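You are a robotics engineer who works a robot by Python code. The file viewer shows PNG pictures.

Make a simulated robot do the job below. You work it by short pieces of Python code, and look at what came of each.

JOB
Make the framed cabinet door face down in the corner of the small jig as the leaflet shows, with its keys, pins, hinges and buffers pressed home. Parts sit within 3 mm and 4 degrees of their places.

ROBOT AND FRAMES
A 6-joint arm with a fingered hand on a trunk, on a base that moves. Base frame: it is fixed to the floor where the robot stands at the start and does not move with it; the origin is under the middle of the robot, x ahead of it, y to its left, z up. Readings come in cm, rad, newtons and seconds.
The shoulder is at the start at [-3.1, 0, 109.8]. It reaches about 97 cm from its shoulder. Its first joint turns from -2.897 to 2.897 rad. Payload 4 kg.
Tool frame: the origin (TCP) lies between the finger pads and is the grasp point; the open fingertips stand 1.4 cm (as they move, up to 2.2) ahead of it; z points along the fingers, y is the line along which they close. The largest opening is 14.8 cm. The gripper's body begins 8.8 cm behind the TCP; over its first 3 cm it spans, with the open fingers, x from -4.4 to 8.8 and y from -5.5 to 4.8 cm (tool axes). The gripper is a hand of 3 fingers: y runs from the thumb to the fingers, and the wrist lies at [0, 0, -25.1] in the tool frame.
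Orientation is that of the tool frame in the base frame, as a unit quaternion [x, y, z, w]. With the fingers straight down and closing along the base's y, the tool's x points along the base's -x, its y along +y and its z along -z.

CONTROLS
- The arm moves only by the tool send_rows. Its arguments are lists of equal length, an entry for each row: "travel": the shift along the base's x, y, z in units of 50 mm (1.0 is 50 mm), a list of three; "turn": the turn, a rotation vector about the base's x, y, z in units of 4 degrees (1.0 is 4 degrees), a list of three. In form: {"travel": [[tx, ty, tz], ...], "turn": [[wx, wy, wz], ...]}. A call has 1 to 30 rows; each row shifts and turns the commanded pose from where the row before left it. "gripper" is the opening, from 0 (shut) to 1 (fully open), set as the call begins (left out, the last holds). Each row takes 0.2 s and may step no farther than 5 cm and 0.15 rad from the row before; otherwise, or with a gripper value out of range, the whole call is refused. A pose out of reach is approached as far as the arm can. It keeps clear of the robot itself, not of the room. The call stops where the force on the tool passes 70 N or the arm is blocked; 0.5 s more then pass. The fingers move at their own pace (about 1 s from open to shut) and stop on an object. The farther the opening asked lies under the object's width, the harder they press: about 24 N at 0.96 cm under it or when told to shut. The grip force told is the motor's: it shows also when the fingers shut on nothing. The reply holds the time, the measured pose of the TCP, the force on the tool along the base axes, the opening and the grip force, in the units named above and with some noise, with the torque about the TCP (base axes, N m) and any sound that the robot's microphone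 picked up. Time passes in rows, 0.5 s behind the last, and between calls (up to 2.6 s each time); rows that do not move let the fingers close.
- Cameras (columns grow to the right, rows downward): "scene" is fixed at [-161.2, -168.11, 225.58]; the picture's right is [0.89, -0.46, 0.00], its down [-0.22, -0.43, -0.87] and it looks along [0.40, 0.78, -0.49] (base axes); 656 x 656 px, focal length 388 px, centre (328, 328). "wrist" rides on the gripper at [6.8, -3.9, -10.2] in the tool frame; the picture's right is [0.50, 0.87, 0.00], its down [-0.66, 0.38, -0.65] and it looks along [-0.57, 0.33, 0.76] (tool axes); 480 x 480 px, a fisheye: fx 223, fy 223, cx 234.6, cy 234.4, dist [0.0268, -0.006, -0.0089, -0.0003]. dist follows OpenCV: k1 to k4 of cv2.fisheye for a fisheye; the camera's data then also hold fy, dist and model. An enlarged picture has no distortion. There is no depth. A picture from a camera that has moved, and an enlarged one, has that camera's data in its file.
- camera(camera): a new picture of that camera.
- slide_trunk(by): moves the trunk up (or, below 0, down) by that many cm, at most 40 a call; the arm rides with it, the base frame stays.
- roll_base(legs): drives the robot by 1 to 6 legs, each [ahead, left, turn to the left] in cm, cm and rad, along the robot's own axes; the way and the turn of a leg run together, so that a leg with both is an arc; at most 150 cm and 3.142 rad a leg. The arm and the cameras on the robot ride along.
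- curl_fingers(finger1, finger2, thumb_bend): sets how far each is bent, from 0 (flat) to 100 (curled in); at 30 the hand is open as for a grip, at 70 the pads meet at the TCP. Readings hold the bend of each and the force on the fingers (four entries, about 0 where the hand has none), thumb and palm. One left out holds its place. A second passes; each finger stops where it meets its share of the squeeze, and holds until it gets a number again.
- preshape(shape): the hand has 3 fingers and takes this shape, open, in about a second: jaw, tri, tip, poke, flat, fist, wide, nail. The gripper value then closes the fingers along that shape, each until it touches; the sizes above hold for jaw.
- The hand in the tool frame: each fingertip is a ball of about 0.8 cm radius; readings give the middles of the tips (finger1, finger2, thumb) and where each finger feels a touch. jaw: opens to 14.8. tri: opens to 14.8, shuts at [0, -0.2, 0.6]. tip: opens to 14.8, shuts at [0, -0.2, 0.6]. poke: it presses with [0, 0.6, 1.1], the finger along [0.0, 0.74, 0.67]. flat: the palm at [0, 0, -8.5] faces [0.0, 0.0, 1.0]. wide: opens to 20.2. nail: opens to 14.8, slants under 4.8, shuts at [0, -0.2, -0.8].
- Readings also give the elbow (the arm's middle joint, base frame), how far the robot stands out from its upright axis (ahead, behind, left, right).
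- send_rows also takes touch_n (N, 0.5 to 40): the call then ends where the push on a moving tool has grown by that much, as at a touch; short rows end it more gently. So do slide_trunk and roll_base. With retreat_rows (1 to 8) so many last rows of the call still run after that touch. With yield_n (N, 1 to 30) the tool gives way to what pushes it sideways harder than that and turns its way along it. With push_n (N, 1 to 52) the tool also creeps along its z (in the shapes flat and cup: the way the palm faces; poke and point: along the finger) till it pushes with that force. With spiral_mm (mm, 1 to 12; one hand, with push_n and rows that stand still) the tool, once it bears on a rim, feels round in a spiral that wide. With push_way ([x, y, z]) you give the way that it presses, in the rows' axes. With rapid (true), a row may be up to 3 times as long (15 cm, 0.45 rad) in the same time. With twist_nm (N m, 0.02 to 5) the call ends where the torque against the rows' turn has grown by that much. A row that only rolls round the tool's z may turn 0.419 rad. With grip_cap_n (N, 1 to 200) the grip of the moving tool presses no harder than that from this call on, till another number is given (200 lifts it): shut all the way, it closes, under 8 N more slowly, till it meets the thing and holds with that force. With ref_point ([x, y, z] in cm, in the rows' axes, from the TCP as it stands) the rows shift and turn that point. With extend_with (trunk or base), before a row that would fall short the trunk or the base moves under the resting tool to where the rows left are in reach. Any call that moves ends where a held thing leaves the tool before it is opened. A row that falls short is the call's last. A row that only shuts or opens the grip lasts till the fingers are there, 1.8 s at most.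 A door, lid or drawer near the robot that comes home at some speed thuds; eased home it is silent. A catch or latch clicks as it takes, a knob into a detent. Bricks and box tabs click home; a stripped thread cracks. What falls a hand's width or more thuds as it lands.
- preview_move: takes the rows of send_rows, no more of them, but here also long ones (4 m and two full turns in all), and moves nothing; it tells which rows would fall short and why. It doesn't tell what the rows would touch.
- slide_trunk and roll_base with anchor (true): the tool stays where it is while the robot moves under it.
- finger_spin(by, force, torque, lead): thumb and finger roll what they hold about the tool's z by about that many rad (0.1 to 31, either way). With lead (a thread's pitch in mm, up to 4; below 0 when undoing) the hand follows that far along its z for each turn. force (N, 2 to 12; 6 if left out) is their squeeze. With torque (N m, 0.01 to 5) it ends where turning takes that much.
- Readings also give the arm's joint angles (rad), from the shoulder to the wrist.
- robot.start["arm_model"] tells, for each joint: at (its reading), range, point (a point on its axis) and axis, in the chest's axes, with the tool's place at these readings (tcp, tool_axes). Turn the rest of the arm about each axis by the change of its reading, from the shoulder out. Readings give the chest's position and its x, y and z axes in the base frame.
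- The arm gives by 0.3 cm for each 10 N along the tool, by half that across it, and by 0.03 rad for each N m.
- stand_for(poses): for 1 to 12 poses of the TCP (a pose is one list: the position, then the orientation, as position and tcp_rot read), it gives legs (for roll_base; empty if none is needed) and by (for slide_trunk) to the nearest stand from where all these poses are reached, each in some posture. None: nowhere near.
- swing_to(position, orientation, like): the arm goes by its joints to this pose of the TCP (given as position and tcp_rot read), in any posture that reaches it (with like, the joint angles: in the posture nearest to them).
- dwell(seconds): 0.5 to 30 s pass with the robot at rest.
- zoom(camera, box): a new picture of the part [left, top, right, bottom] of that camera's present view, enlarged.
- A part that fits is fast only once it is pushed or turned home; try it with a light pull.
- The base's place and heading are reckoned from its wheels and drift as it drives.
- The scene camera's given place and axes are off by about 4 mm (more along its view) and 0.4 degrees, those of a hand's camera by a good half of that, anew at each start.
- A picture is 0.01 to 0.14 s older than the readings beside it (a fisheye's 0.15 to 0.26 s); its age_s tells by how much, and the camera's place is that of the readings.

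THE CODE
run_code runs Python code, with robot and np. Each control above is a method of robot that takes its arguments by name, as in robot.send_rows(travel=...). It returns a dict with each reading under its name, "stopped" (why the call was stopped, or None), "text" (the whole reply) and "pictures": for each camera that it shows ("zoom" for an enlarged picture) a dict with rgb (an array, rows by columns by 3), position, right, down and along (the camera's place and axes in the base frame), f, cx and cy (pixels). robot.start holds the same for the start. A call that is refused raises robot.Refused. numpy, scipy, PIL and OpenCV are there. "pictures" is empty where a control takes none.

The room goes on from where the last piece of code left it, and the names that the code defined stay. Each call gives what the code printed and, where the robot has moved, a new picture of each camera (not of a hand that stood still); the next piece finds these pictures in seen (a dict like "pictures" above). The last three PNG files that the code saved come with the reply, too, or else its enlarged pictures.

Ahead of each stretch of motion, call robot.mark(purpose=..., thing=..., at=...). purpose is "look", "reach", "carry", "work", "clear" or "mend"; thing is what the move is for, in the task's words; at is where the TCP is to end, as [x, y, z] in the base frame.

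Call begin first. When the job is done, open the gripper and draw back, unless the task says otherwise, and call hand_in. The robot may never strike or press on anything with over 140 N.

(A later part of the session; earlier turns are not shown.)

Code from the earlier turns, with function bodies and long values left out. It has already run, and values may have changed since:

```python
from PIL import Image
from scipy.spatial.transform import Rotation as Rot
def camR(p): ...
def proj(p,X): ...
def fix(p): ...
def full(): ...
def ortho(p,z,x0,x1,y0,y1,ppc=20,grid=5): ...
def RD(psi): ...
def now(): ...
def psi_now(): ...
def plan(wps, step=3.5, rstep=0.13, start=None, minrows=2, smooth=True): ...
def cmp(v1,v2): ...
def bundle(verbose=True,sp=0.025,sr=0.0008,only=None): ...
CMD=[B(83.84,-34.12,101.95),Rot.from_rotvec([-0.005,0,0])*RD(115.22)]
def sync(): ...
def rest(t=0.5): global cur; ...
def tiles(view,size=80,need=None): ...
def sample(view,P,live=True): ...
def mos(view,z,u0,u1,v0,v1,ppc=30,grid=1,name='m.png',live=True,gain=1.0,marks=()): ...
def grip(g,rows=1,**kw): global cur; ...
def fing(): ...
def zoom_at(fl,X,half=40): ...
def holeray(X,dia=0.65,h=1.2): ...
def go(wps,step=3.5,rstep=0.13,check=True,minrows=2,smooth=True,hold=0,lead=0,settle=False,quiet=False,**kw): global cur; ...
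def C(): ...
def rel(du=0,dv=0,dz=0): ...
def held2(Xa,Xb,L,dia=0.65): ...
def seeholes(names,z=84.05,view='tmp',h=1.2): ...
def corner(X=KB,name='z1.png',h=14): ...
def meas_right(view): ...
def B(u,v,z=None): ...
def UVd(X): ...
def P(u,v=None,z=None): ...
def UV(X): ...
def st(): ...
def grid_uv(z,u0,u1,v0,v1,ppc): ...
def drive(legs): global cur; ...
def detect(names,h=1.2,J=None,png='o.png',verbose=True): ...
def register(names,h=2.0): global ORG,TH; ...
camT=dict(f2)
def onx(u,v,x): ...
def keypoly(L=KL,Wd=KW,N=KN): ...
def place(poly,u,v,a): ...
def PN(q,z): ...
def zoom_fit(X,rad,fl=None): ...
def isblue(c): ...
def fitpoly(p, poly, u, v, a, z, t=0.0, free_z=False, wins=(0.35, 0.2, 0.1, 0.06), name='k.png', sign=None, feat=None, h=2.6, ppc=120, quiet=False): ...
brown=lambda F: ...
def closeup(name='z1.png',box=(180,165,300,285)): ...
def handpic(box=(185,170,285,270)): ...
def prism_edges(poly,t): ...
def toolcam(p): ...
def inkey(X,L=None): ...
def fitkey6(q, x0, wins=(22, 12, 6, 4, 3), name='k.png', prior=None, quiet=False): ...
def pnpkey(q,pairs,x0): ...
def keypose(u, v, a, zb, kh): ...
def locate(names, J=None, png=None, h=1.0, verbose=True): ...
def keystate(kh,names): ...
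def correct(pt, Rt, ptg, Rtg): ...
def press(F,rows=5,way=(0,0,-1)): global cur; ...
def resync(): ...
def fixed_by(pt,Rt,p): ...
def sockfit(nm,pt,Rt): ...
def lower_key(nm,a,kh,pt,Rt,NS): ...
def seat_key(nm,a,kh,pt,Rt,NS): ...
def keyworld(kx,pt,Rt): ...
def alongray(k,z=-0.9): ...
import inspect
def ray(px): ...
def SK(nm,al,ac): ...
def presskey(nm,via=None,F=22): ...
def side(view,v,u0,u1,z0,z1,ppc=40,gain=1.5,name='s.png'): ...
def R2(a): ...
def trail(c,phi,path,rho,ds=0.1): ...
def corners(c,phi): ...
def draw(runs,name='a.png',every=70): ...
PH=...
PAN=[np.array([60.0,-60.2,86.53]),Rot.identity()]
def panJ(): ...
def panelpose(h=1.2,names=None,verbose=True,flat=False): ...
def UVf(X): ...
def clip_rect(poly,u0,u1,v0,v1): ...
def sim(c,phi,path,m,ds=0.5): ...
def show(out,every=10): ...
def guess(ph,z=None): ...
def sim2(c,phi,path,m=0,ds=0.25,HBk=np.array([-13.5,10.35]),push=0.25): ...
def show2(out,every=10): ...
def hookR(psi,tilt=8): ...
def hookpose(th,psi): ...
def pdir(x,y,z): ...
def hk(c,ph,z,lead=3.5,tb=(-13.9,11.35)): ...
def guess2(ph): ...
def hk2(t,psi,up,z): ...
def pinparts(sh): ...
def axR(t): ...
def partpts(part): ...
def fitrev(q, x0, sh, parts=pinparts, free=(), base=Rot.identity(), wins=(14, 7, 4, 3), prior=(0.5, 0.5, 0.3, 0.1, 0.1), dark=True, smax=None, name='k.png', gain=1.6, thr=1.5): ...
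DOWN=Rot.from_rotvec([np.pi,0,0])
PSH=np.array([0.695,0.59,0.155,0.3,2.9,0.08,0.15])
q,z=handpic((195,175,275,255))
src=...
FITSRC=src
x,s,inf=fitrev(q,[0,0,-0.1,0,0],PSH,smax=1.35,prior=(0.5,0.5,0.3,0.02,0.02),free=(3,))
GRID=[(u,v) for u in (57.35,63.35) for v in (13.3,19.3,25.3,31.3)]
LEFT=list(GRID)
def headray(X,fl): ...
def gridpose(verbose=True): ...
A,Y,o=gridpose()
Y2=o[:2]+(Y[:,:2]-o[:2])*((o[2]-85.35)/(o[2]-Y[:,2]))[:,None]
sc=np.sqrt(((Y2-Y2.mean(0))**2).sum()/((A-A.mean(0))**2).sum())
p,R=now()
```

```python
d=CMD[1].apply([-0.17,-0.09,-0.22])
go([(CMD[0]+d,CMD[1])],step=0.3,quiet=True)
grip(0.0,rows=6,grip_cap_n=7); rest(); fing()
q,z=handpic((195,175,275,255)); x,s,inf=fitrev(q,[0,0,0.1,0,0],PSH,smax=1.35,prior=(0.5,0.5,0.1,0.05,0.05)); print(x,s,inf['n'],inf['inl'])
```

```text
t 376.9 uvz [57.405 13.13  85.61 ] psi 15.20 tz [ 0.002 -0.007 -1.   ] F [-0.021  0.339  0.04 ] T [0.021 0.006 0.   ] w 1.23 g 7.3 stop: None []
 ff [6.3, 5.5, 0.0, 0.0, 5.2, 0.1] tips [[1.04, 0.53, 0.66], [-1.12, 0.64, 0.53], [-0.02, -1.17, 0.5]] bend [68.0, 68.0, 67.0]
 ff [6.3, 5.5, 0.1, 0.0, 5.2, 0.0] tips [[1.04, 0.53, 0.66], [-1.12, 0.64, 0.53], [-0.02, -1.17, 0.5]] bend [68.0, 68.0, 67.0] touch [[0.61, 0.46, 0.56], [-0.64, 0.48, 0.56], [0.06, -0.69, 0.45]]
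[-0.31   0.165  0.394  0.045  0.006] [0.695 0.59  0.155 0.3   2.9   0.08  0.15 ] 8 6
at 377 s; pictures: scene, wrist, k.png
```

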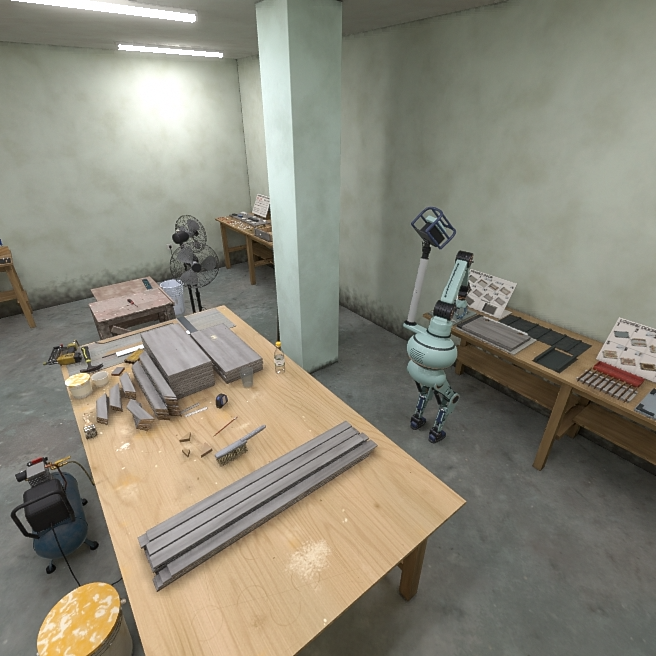

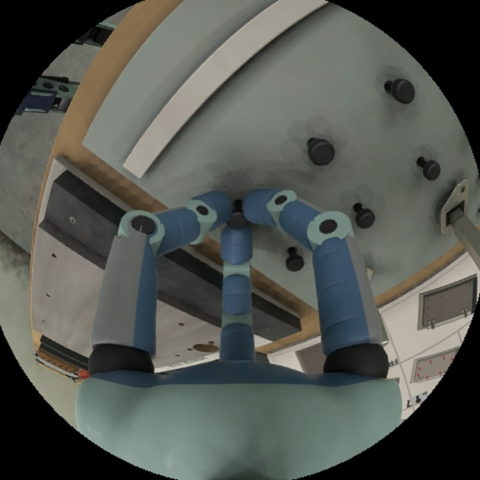

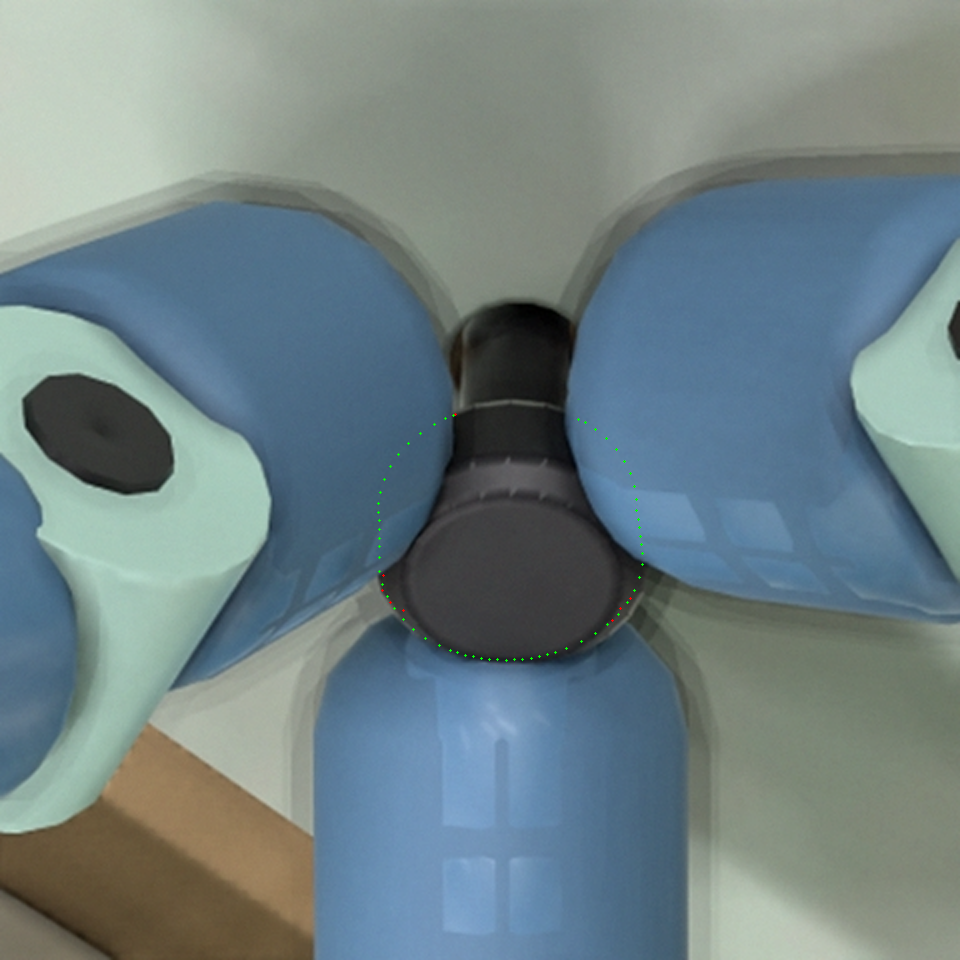

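```python
LEFT.remove((57.35,13.3))
HOLE=dict(p6=(62.98,-0.43),p5=(54.98,-0.43),p7=(69.03,-10.68),p8=(69.03,-24.68),p4=(48.93,-10.68),p3=(48.93,-24.68),p1=(62.98,-34.93),p2=(54.98,-34.93))
robot.mark(purpose='carry',thing='pin',at=list(map(float,P(62.98,-0.43,87.3))))
go([rel(0,0,1.6)],step=0.55,quiet=True)
go([rel(0.3,-0.8,2.6),(P(62,2,90.4),RD(15)),(P(62.98,-0.43,89.9),RD(15))],step=2.0,settle=True); fing()
q,z=handpic((195,160,275,240)); Image.fromarray(np.clip(z['rgb']*1.6,0,255).astype(np.uint8)).resize((960,960),Image.LANCZOS).save('z1.png')
PAN[0]=np.array([58.98,-17.68,85.57]); PAN[1]=Rot.from_rotvec([0,0,-np.pi/2]); panelpose(h=0.9);
```

```text
t 381.8 uvz [63.013 -0.579 89.57 ] psi 15.20 tz [ 0.002 -0.01  -1.   ] F [-0.179  0.134  0.19 ] T [-0.033 -0.014  0.02 ] w 1.27 g 6.9 stop: None []
 ff [6.7, 6.1, 0.1, 0.0, 5.5, 0.1] tips [[1.05, 0.59, 0.49], [-1.12, 0.64, 0.53], [-0.02, -1.17, 0.5]] bend [68.0, 68.0, 67.0] touch [[0.63, 0.4, 0.54], [-0.61, 0.43, 0.52], [-0.02, -0.64, 0.54]]
panel on ['p2', 'p3', 'p4', 'p5', 'p6', 'p7', 'b1', 'b2', 'd1'] centre [ 58.89 -17.64  85.46] yaw -89.89 normal [-0.002 -0.002  1.   ] res 0.018
 underside corners [[71.43, 2.18, 84.02], [71.51, -37.42, 83.96], [46.36, -37.47, 83.9], [46.28, 2.13, 83.96]]
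 tips in panel [[-18.23, 4.46, 3.57], [-16.14, 5.08, 3.55], [-16.73, 3.04, 3.57]]
at 382 s; pictures: scene, wrist, z1.png, o.png
```

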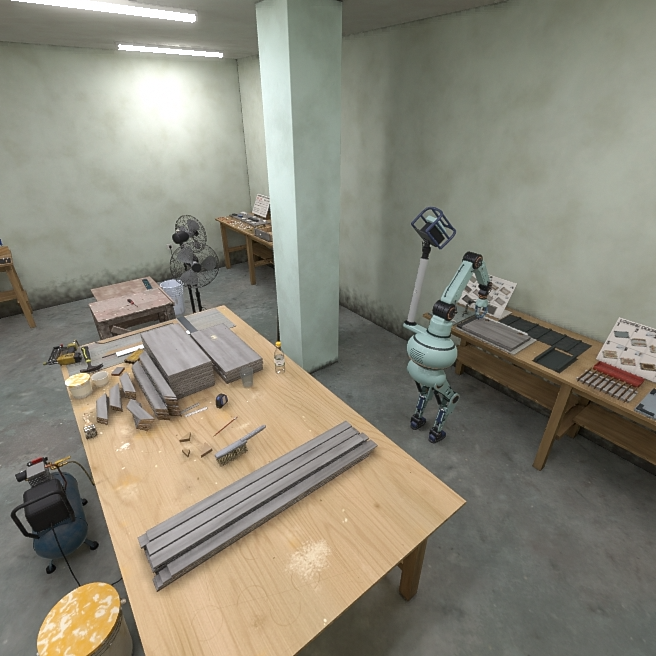

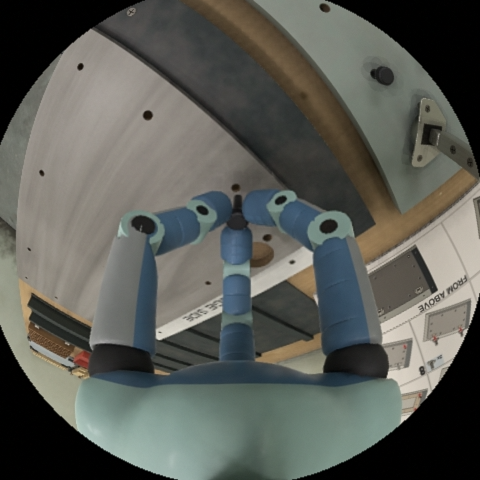

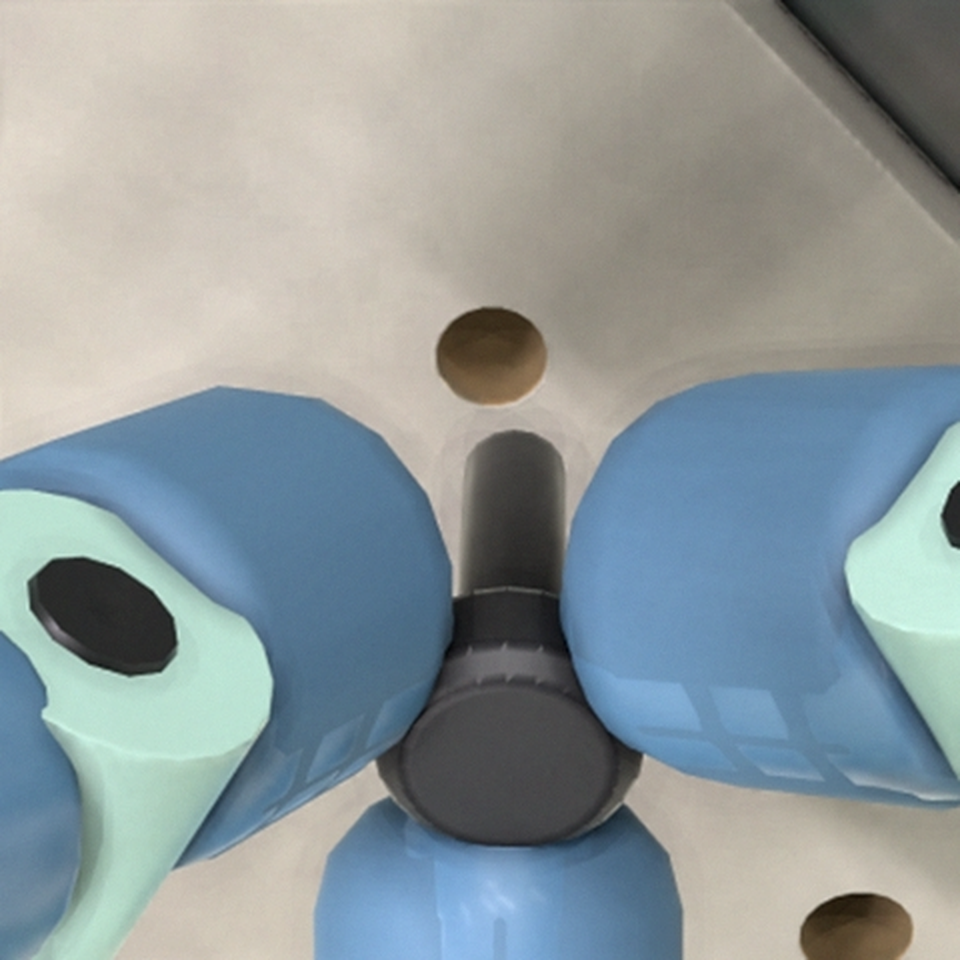

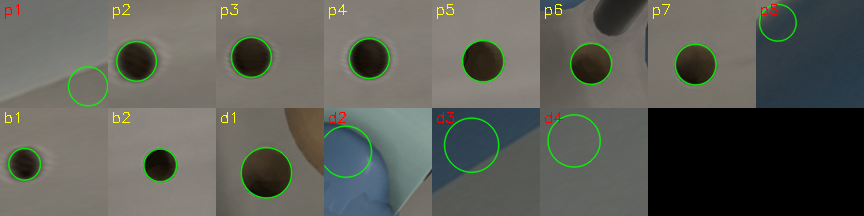

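```python
src=FITSRC.replace("g=g*(~bl)*","okb=(S[:,0]==0)&(N[:,1]>0.45); g=g*((~bl)|okb[:,None])*").replace("isblue(col).astype(np.uint8),13","isblue(col).astype(np.uint8),7")
exec(src); FITSRC2=src
def cam2tool():
    f=fix(full()); Rc=camR(f); RT=camR(camT)
    return (lambda X:camT['position']+RT@(Rc.T@(np.array(X)-f['position']))),(lambda d:RT@(Rc.T@np.array(d)))
x,s,inf=fitrev(q,[-0.15,0.1,0.2,0,0],[0.695,0.59,0.155,0.285,2.8,0.1,0.2],free=(3,4,5,6),prior=(0.5,0.5,0.1,0.02,0.02),con=0.2); print(x,s,inf['n'],inf['inl'])
tt,td=cam2tool(); h=tt(P(*(PAN[0]+PAN[1].apply([-17.25,4,0])))); print('hole in tool',h,'axis',td(pdir(0,0,-1)),'tip',x[:3]+axR(x[3:]).apply([0,0,s[4]]))
```

```text
[-0.2    0.072  0.169 -0.015  0.023] [ 0.695  0.59   0.155  0.25   2.767 -0.051  0.2  ] 82 63
hole in tool [-0.055 -0.092  4.039] axis [0.007 0.003 1.   ] tip [-0.135  0.114  2.935]
at 382 s; pictures: k.png
```

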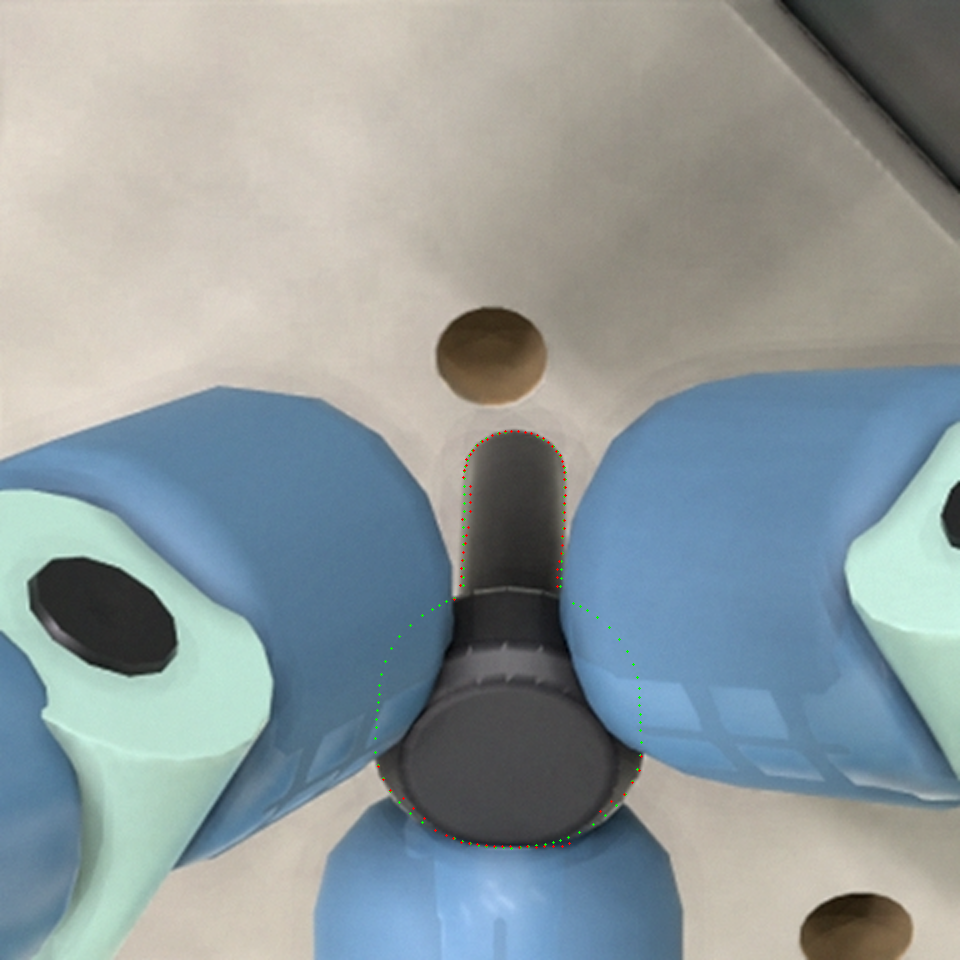

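```python
PSH=np.array([0.695,0.59,0.155,0.29,2.77,0.0,0.1])
def pinstate(name,x0,names=None,png=True,free=()):
    q,z=handpic((195,160,275,240))
    x,s,inf=fitrev(q,x0,PSH,prior=(0.3,0.3,0.05,0.05,0.05),con=0.2,wins=(12,6,4,3),free=free,name='k.png' if png else None)
    tip=x[:3]+axR(x[3:]).apply([0,0,s[4]]); ax=axR(x[3:]).apply([0,0,1])
    d=panelpose(h=0.8,names=names,verbose=False,flat=True); tt,td=cam2tool(); n=td(pdir(0,0,-1))
    h=tt(P(*(PAN[0]+PAN[1].apply(list(PH[name])+[0]))))
    if d and name in d:   # the hole as seen itself, on the panel's plane
        r=tt(d[name]['X'])-camT['position']; h2=camT['position']+r*((h-camT['position'])@n)/(r@n); dh=h2-h; h=h2
    else: dh=None
    e=h-tip; hgt=e@n; lat=e-hgt*n
    print('pin',x.round(3),inf['n'],inf['inl'],'| to hole',lat.round(3),'height %.2f'%hgt,'lean deg',np.degrees(ax-n)[:2].round(1),'holes',list(d or []),None if dh is None else dh.round(3))
    return x,lat,hgt,n,ax
x1=x.copy(); e=h-np.array([-0.135,0.114,2.935]); n=td(pdir(0,0,-1)); lat=e-(e@n)*n
go([(CMD[0]+CMD[1].apply(lat+n*0.7),CMD[1])],step=0.35,settle=True)
x1,lat,hgt,n,ax=pinstate('p6',x1)
```

```text
t 383.2 uvz [62.901 -0.295 89.02 ] psi 15.20 tz [ 0.002 -0.01  -1.   ] F [ 0.158 -0.028 -0.05 ] T [-0.008  0.012 -0.04 ] w 1.27 g 6.9 stop: None []
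pin [-1.022  0.496  1.174  0.021  0.148] 75 57 | to hole [ 0.476 -0.469 -0.002] height -0.56 lean deg [ 8.  -1.3] holes ['p2', 'p3', 'p4', 'p5', 'p6', 'p7', 'b1', 'b2', 'd1'] [-0.002  0.008 -0.   ]
at 383 s; pictures: scene, wrist, k.png, o.png
```

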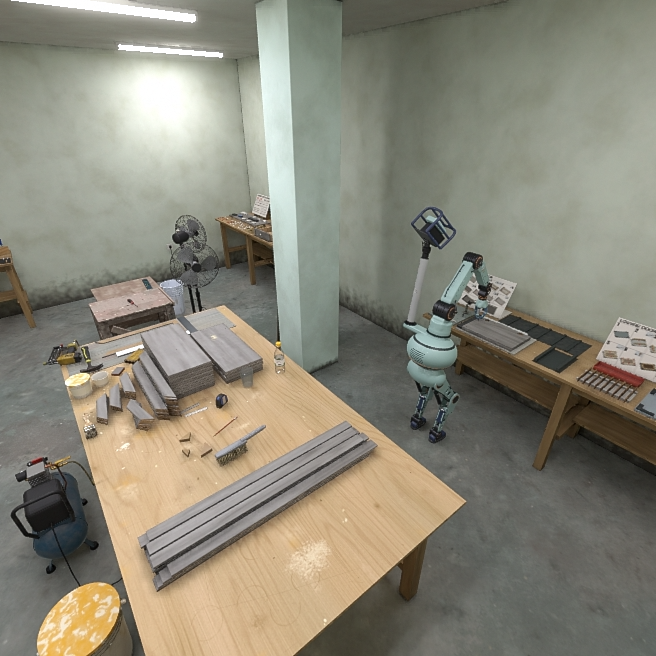

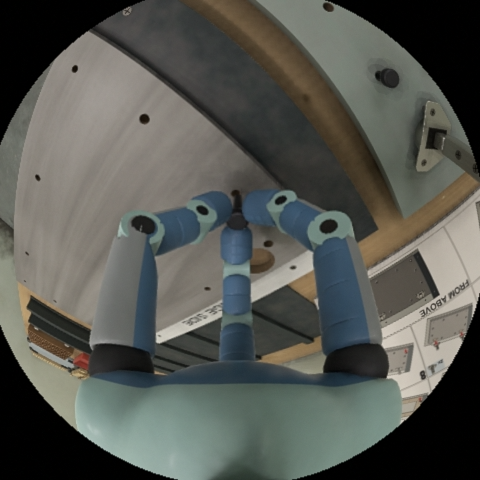

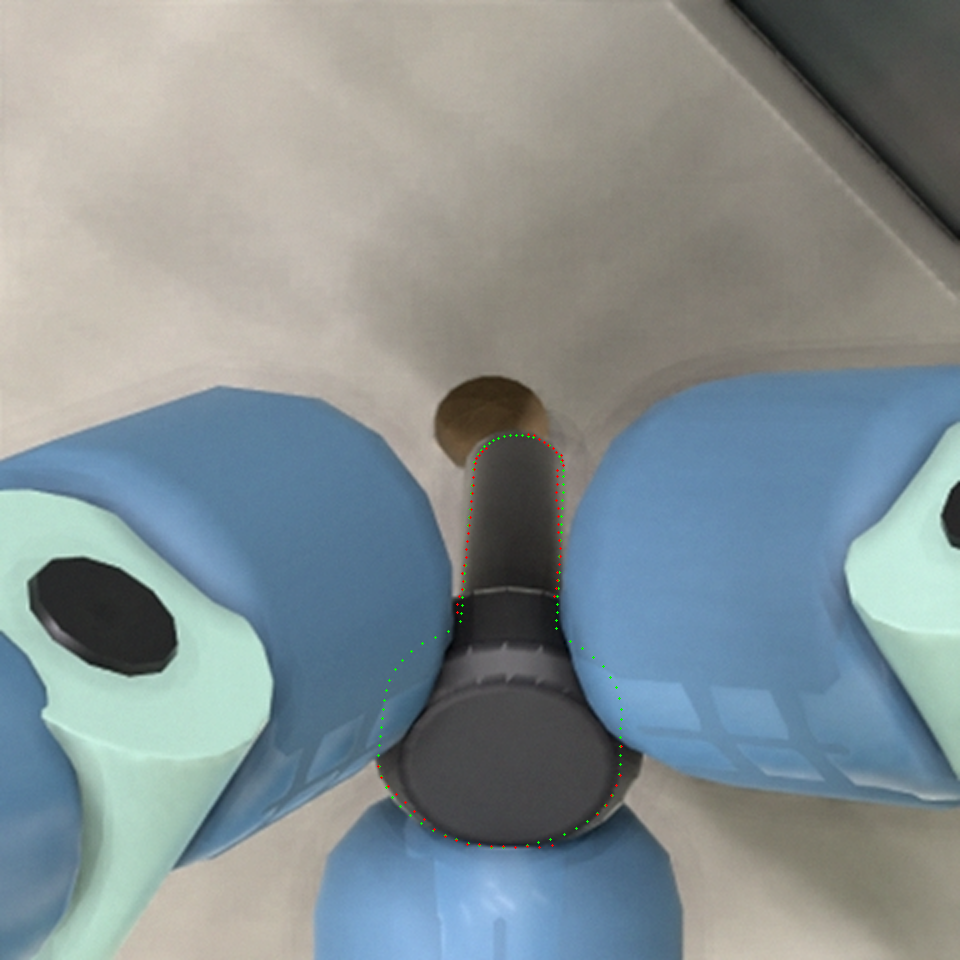

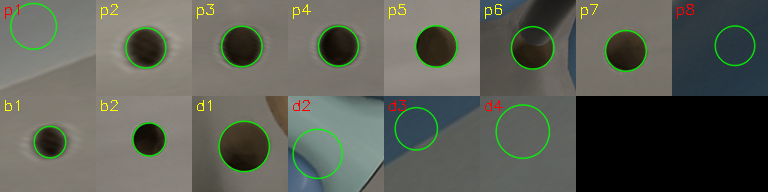

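```python
src=FITSRC2.replace("sol=least_squares(lambda z:np.r_[((pr(z)-tgt)*N).sum(1)[ok]/3,(z[:5]-x0)/np.array(prior)*0.3,(z[5:]-sh[free])/0.5*0.3],y,loss='cauchy',f_scale=max(0.3,win/15)); y=sol.x",
"c=max(1.5,win/4); rob=lambda e:np.sign(e)*c*np.sqrt(np.log1p((e/c)**2)); sol=least_squares(lambda z:np.r_[rob(((pr(z)-tgt)*N).sum(1)[ok])/4,(z[:5]-x0)/np.array(prior),(z[5:]-sh[free])/0.5],y); y=sol.x")
assert src!=FITSRC2; exec(src); FITSRC3=src
def holeintool(name,names=None):
    d=panelpose(h=0.8,names=names,verbose=False,flat=True); tt,td=cam2tool(); n=td(pdir(0,0,-1))
    h=tt(P(*(PAN[0]+PAN[1].apply(list(PH[name])+[0]))))
    return h,n,d
TIP=np.array([-0.135,0.114,2.935])
h,n,d=holeintool('p6'); e=h-TIP; print(h,n,'lat',e-(e@n)*n,'height',e@n)
for i in range(3): print(robot.camera(camera='wrist')['text'][:200])
```

```text
[-0.144 -0.044  3.367] [0.007 0.003 1.   ] lat [-0.012 -0.159  0.001] height 0.4318573500279854
taken
taken
taken
at 383 s; pictures: o.png
```

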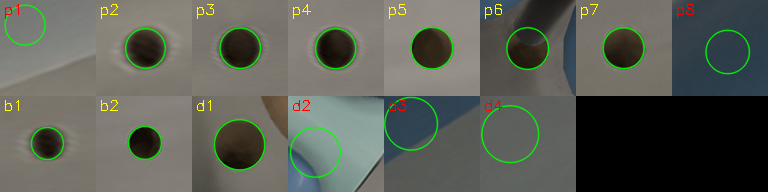

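```python
lat=e-(e@n)*n
go([(CMD[0]+CMD[1].apply(lat+n*0.15),CMD[1])],step=0.35,settle=True)
h,n,d=holeintool('p6',['p5','p7','d1','p4','b2','p6']); e=h-TIP; lat=e-(e@n)*n; print(h,n,'lat',lat,'height',e@n); closeup('z1.png',(195,160,275,240))
```

```text
t 384.4 uvz [62.671 -0.447 88.76 ] psi 15.20 tz [ 0.002 -0.01  -1.   ] F [-0.164 -0.407  0.38 ] T [0. 0. 0.] w 1.27 g 7.2 stop: None []
[-0.104  0.179  3.218] [0.008 0.003 1.   ] lat [ 0.029  0.065 -0.   ] height 0.28390521497711096
at 384 s; pictures: scene, wrist, o.png, z1.png
```

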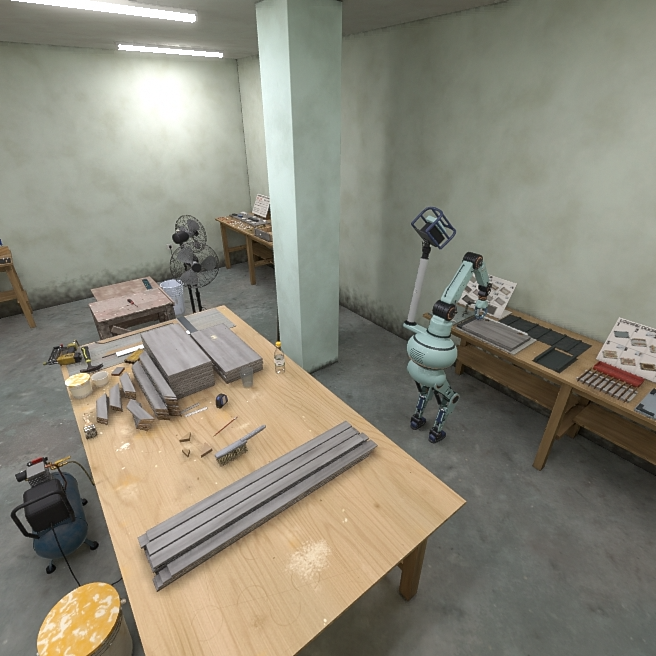

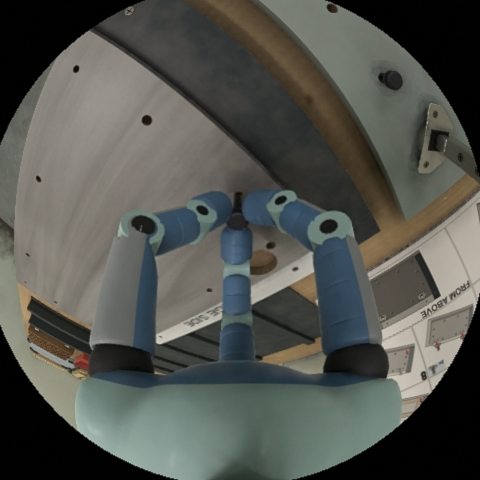

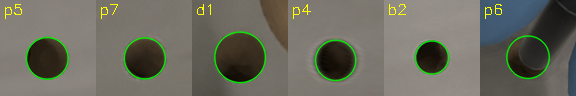

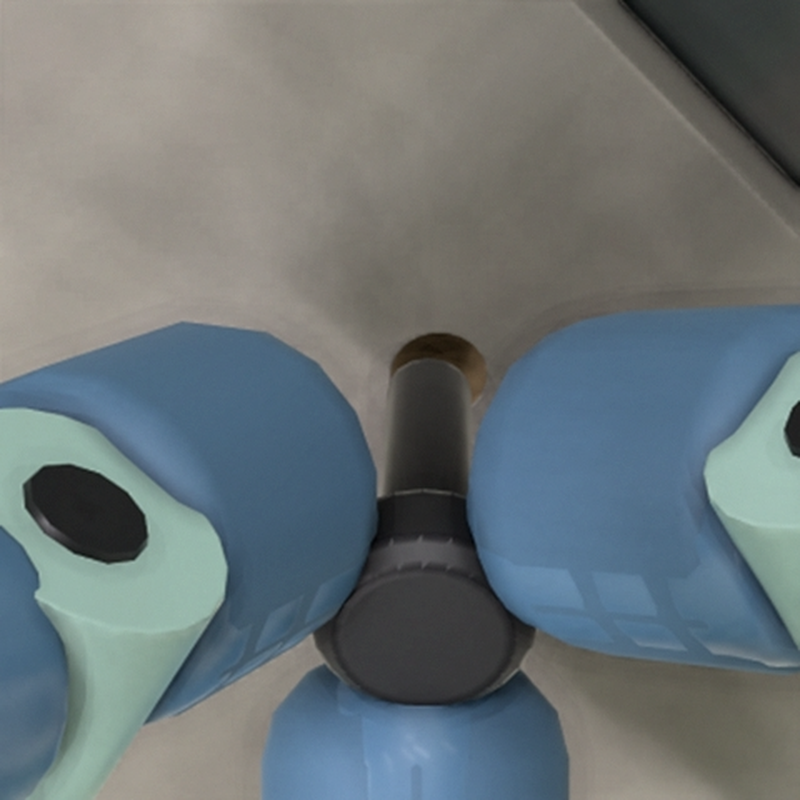

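```python
p1=CMD[0]+CMD[1].apply(lat*0.6+n*0.15)
go([(p1,CMD[1]),(p1+CMD[1].apply(n*1.35),CMD[1])],step=0.25,touch_n=2.5,settle=True); fing()
h,n,d=holeintool('p6',['p5','p7','d1','p4','b2']); e=h-TIP; lat=e-(e@n)*n; print(h,n,'lat',lat,'height',e@n); closeup('z1.png',(195,160,275,240))
```

```text
t 386.2 uvz [62.862 -0.4   88.48 ] psi 15.20 tz [ 0.002 -0.01  -1.   ] F [-0.043 -0.124  0.88 ] T [ 0.02  -0.004  0.   ] w 1.24 g 7.3 stop: stopped in row 4: the force on the tool changed by as much as was asked; the commanded pose now lies on the row's line, as far along as the tool got []
 ff [6.4, 6.1, 0.0, 0.1, 5.5, 0.0] tips [[1.1, 0.59, 0.43], [-1.17, 0.6, 0.52], [-0.02, -1.17, 0.5]] bend [68.0, 67.0, 67.0] touch [[0.6, 0.44, 0.59], [-0.55, 0.45, 0.46], [-0.01, -0.6, 0.46]]
[-0.146  0.129  2.913] [0.007 0.002 1.   ] lat [-0.011  0.015  0.   ] height -0.022293024824434758
at 386 s; pictures: scene, wrist, o.png, z1.png
```

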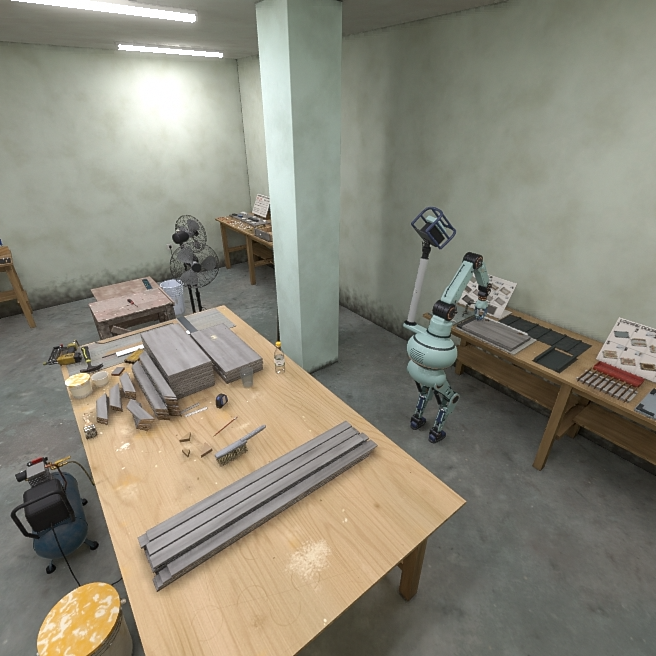

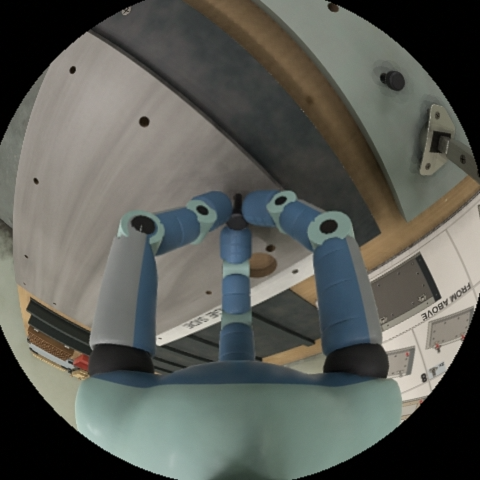

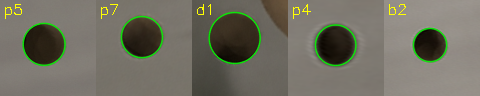

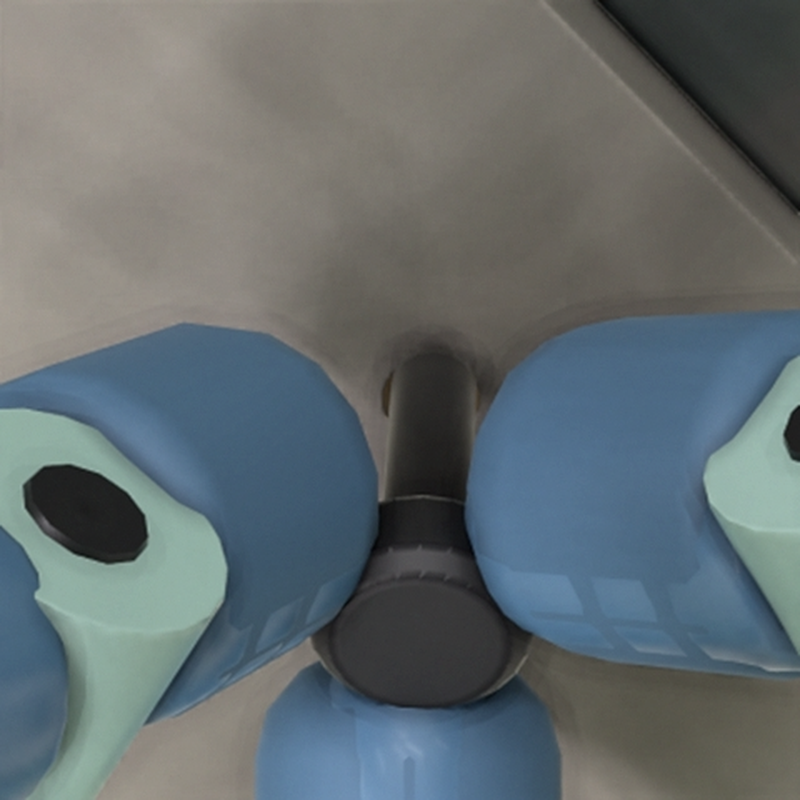

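```python
AW=np.array([-0.86,0.51,0]); RT_=np.array([0.51,0.86,0])
p1=CMD[0]+CMD[1].apply(AW*0.1-RT_*0.02-n*0.1)
go([(p1,CMD[1])],step=0.1,hold=1,quiet=True)
go([(p1+CMD[1].apply(n*1.3),CMD[1])],step=0.2,touch_n=2.5,settle=True); fing()
h,n,d=holeintool('p6',['p5','p7','d1','p4','b2']); e=h-TIP; lat=e-(e@n)*n; print(h,n,'lat',lat,lat@AW,lat@RT_,'height',e@n); closeup('z1.png',(195,160,275,240))
```

```text
t 389.4 uvz [62.91 -0.53 87.76] psi 15.20 tz [ 0.002 -0.01  -1.   ] F [ 0.017  0.434 -0.83 ] T [-0.005 -0.03   0.   ] w 1.22 g 7.0 stop: stopped in row 7: the force on the tool changed by as much as was asked; the commanded pose now lies on the row's line, as far along as the tool got []
 ff [6.1, 6.1, 0.1, 0.0, 5.4, 0.0] tips [[1.12, 0.6, 0.64], [-1.12, 0.63, 0.5], [-0.02, -1.17, 0.5]] bend [68.0, 68.0, 67.0] touch [[0.66, 0.36, 0.58], [-0.61, 0.45, 0.53], [-0.03, -0.59, 0.49]]
[-0.002  0.065  2.141] [0.007 0.003 1.   ] lat [ 0.138 -0.046 -0.001] -0.14248420603215597 0.03057430278664715 height -0.7933843730945052
at 389 s; pictures: scene, wrist, o.png, z1.png
```

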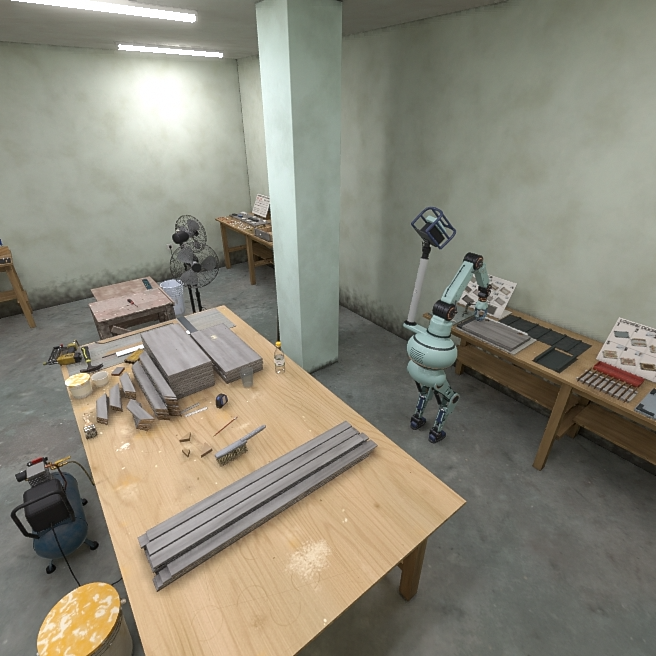

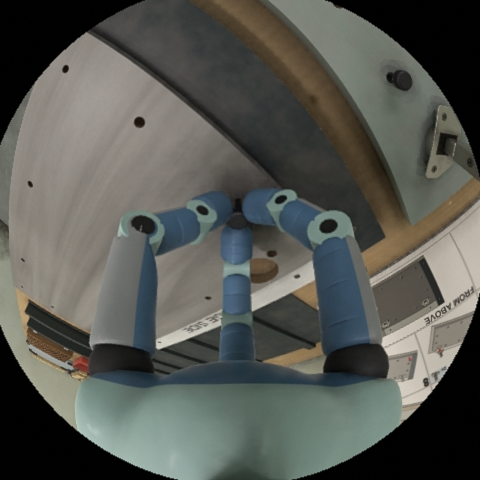

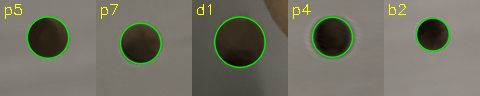

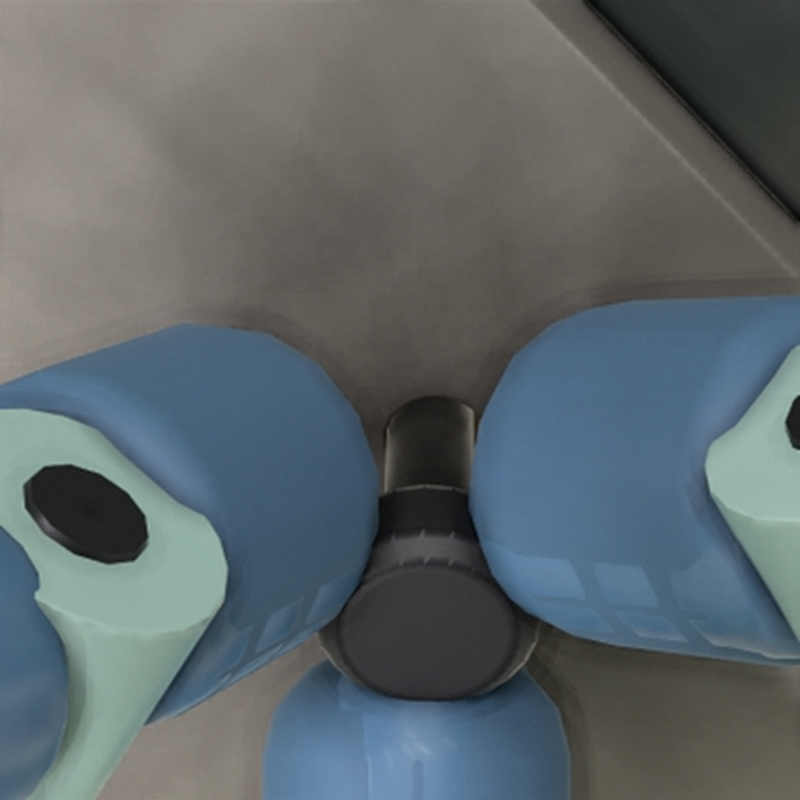

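```python
robot.mark(purpose='work',thing='pin',at=list(map(float,P(62.95,-0.45,87.2))))
go([(CMD[0]+CMD[1].apply(-AW*0.06+RT_*0.03+n*0.55),CMD[1])],step=0.15,touch_n=7,settle=True); fing()
h,n,d=holeintool('p6',['p5','p7','d1','p4','b2']); e=h-TIP; lat=e-(e@n)*n; print(h,n,'lat',lat,lat@AW,lat@RT_,'height',e@n); closeup('z1.png',(195,160,275,240))
```

```text
t 391.5 uvz [62.817 -0.422 87.41 ] psi 15.20 tz [ 0.005 -0.01  -1.   ] F [ 0.152 -0.799  3.86 ] T [-0.018  0.013  0.04 ] w 1.28 g 7.3 stop: None []
 ff [6.5, 7.1, 0.0, 0.0, 6.0, 0.0] tips [[1.13, 0.69, 0.52], [-1.15, 0.65, 0.47], [-0.02, -1.17, 0.5]] bend [68.0, 68.0, 67.0] touch [[0.64, 0.42, 0.52], [-0.6, 0.5, 0.43], [0.01, -0.51, 0.48]]
[-0.119  0.05   1.78 ] [0.008 0.002 1.   ] lat [ 0.025 -0.062 -0.   ] -0.05277771413940574 -0.040870839496364705 height -1.1554370053121785
at 392 s; pictures: scene, wrist, o.png, z1.png
```

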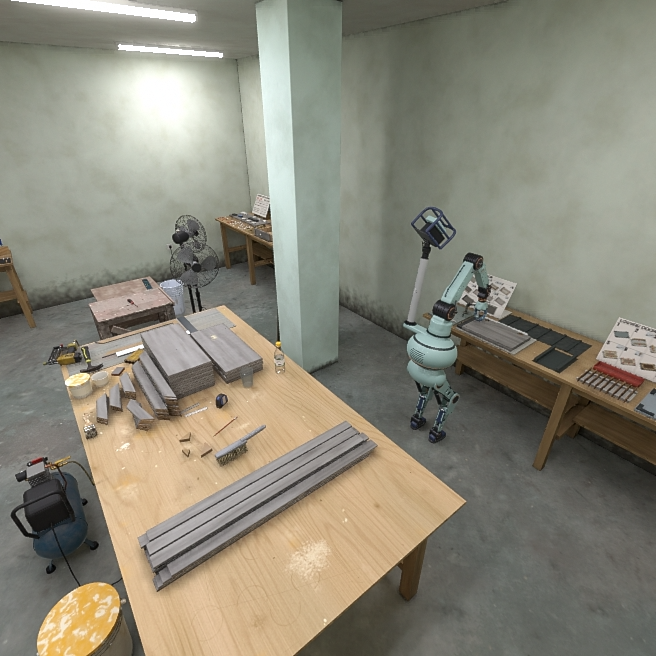

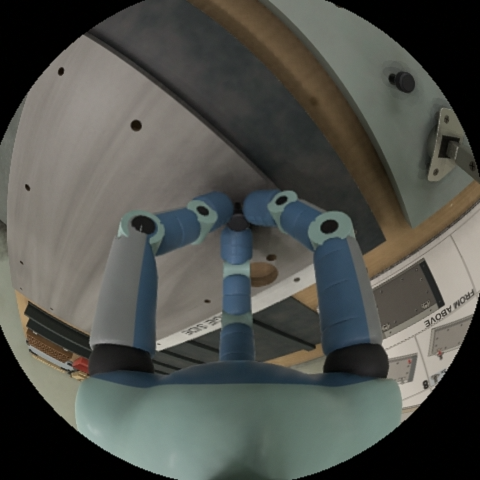

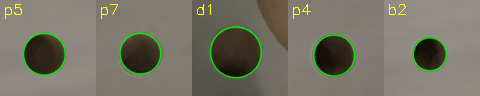

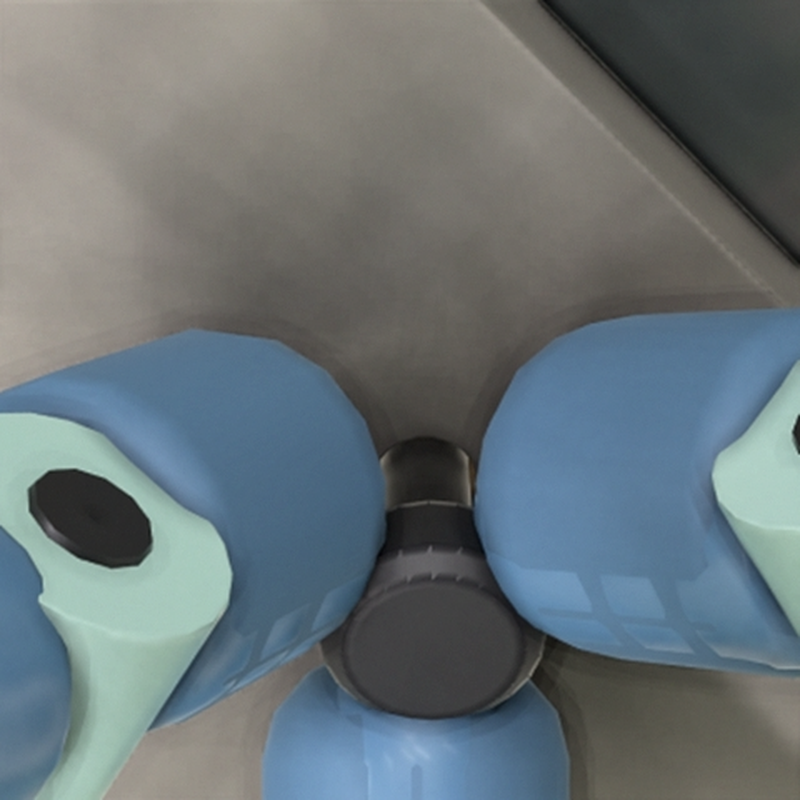

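```python
go([rel(0,0,0.15)],step=0.15,gripper=0.15,hold=1,quiet=True)
go([rel(0,0,1.75)],step=0.9,quiet=True)
grip(0.0,rows=3); closeup('z1.png',(195,160,275,240))
go([rel(0,0,-1.6)],step=0.25,touch_n=10,settle=True); fing()
h,n,d=holeintool('p6',['p5','p7','d1','p4','b2']); print(h); closeup('z2.png',(195,160,275,240))
```

```text
t 395.5 uvz [62.77  -0.516 89.23 ] psi 15.20 tz [ 0.002 -0.01  -1.   ] F [-0.088  0.077  0.   ] T [0.012 0.008 0.01 ] w 0.0 g 7.6 stop: None []
 ff [0.0, 0.0, 0.1, 0.0, 0.1, 0.0] tips [[0.73, 0.42, 0.64], [-0.55, 0.43, 0.7], [0.01, -0.49, 0.74]] bend [70.0, 70.0, 70.0]
t 398.0 uvz [62.815 -0.493 88.31 ] psi 15.20 tz [ 0.005 -0.01  -1.   ] F [ 0.882 -1.204  0.75 ] T [-0.021 -0.006 -0.03 ] w 0.0 g 4.8 stop: stopped in row 7: the force on the tool changed by as much as was asked; the commanded pose now lies on the row's line, as far along as the tool got []
 ff [0.1, 0.0, 0.0, 0.0, 0.0, 0.0] tips [[0.47, 0.41, 0.64], [-0.63, 0.41, 0.63], [-0.02, -0.44, 0.5]] bend [71.0, 70.0, 70.0] touch None
[-0.042  0.088  2.69 ]
at 398 s; pictures: scene, wrist, z1.png, o.png, z2.png
```

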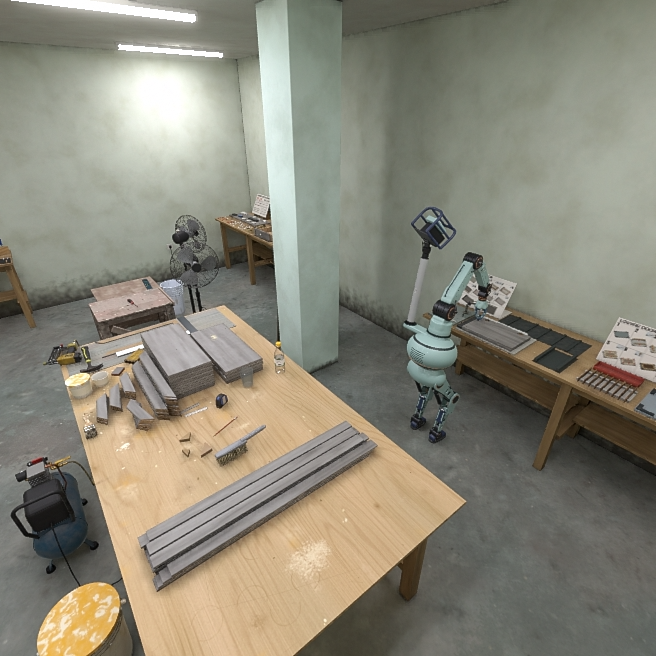

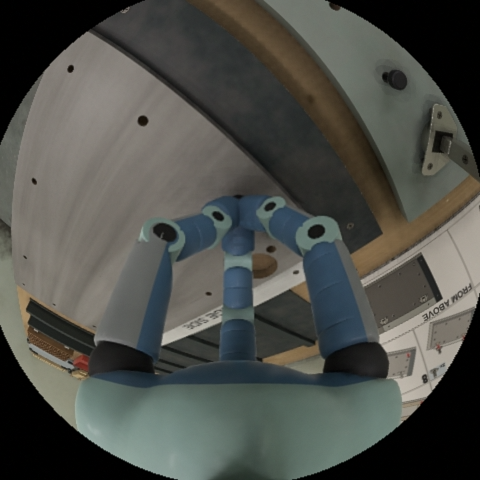

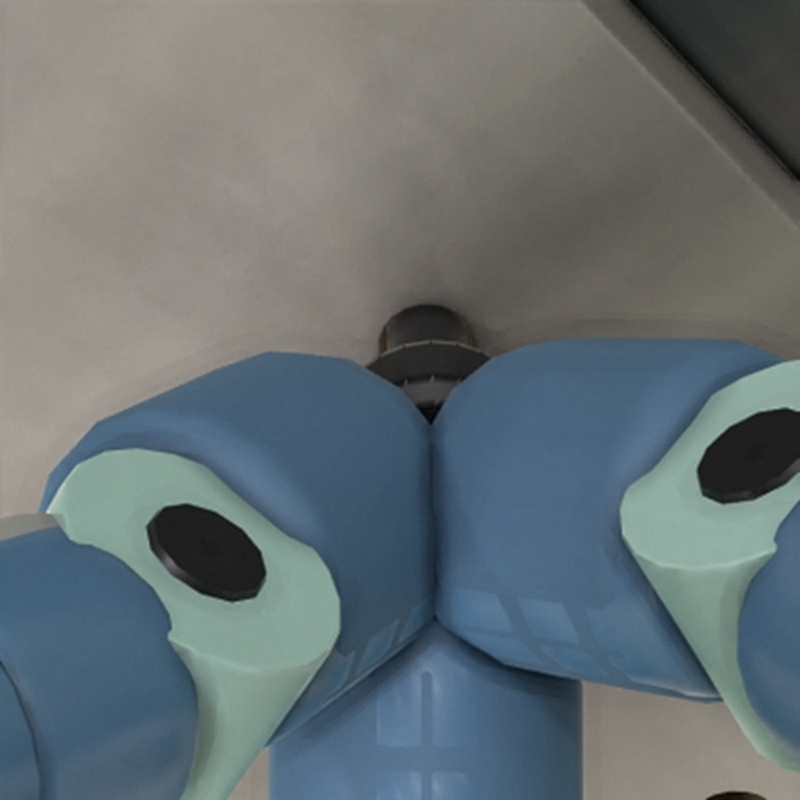

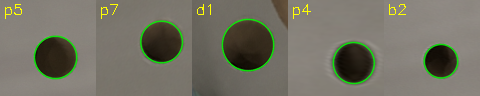

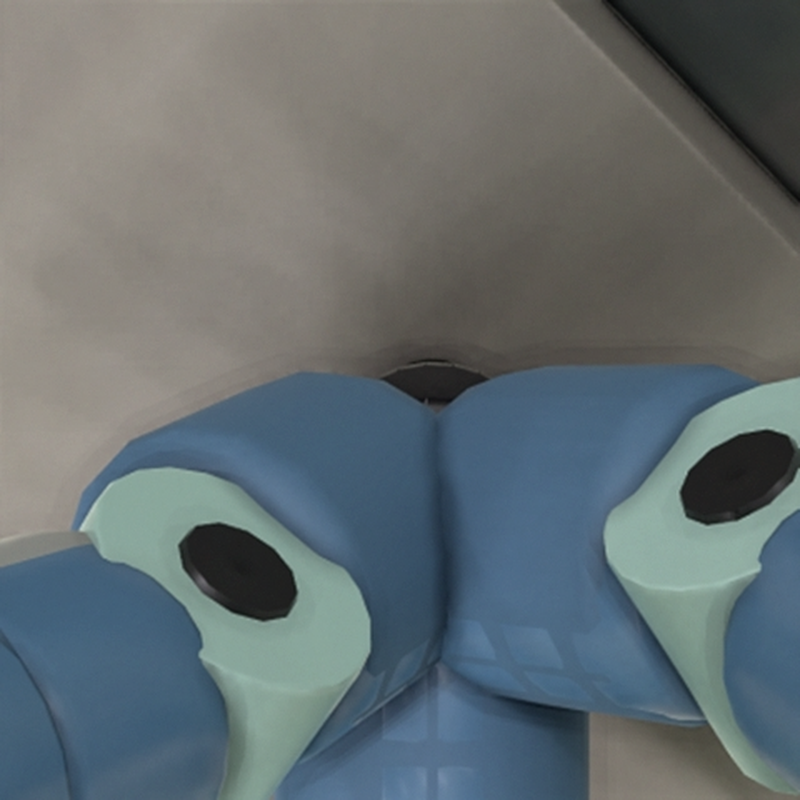

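```python
press(25,rows=8); rest(); st(); fing()
h,n,d=holeintool('p6',['p5','p7','d1','p4','b2']); print(h); closeup('z2.png',(195,160,275,240))
```

```text
t 399.7 uvz [62.826 -0.546 87.48 ] psi 15.36 tz [ 0.009 -0.011 -1.   ] F [ 0.837 -2.029 16.13 ] T [-0.013  0.043 -0.03 ] w 0.0 g 5.1 stop: None ['heard: snap']
 ff [14.0, 12.6, 0.1, 0.0, 0.0, 0.1] tips [[0.51, 0.38, 0.54], [-0.63, 0.41, 0.63], [-0.02, -0.44, 0.5]] bend [71.0, 70.0, 70.0] touch [[0.32, -0.04, 1.1], [-0.4, 0.26, 1.21], None]
['heard: snap']
t 400.2 uvz [62.826 -0.546 87.48 ] psi 15.36 tz [ 0.009 -0.011 -1.   ] F [ 0.151 -2.343 24.27 ] T [0.007 0.039 0.03 ] w 0.0 g 4.3 stop: None []
 ff [13.8, 12.3, 0.0, 0.0, 0.0, 0.1] tips [[0.51, 0.38, 0.54], [-0.63, 0.41, 0.63], [-0.02, -0.44, 0.5]] bend [71.0, 70.0, 70.0] touch [[0.43, 0.08, 1.09], [-0.41, 0.35, 1.15], None]
[-0.027  0.046  1.911]
at 400 s; pictures: scene, wrist, o.png, z2.png
```

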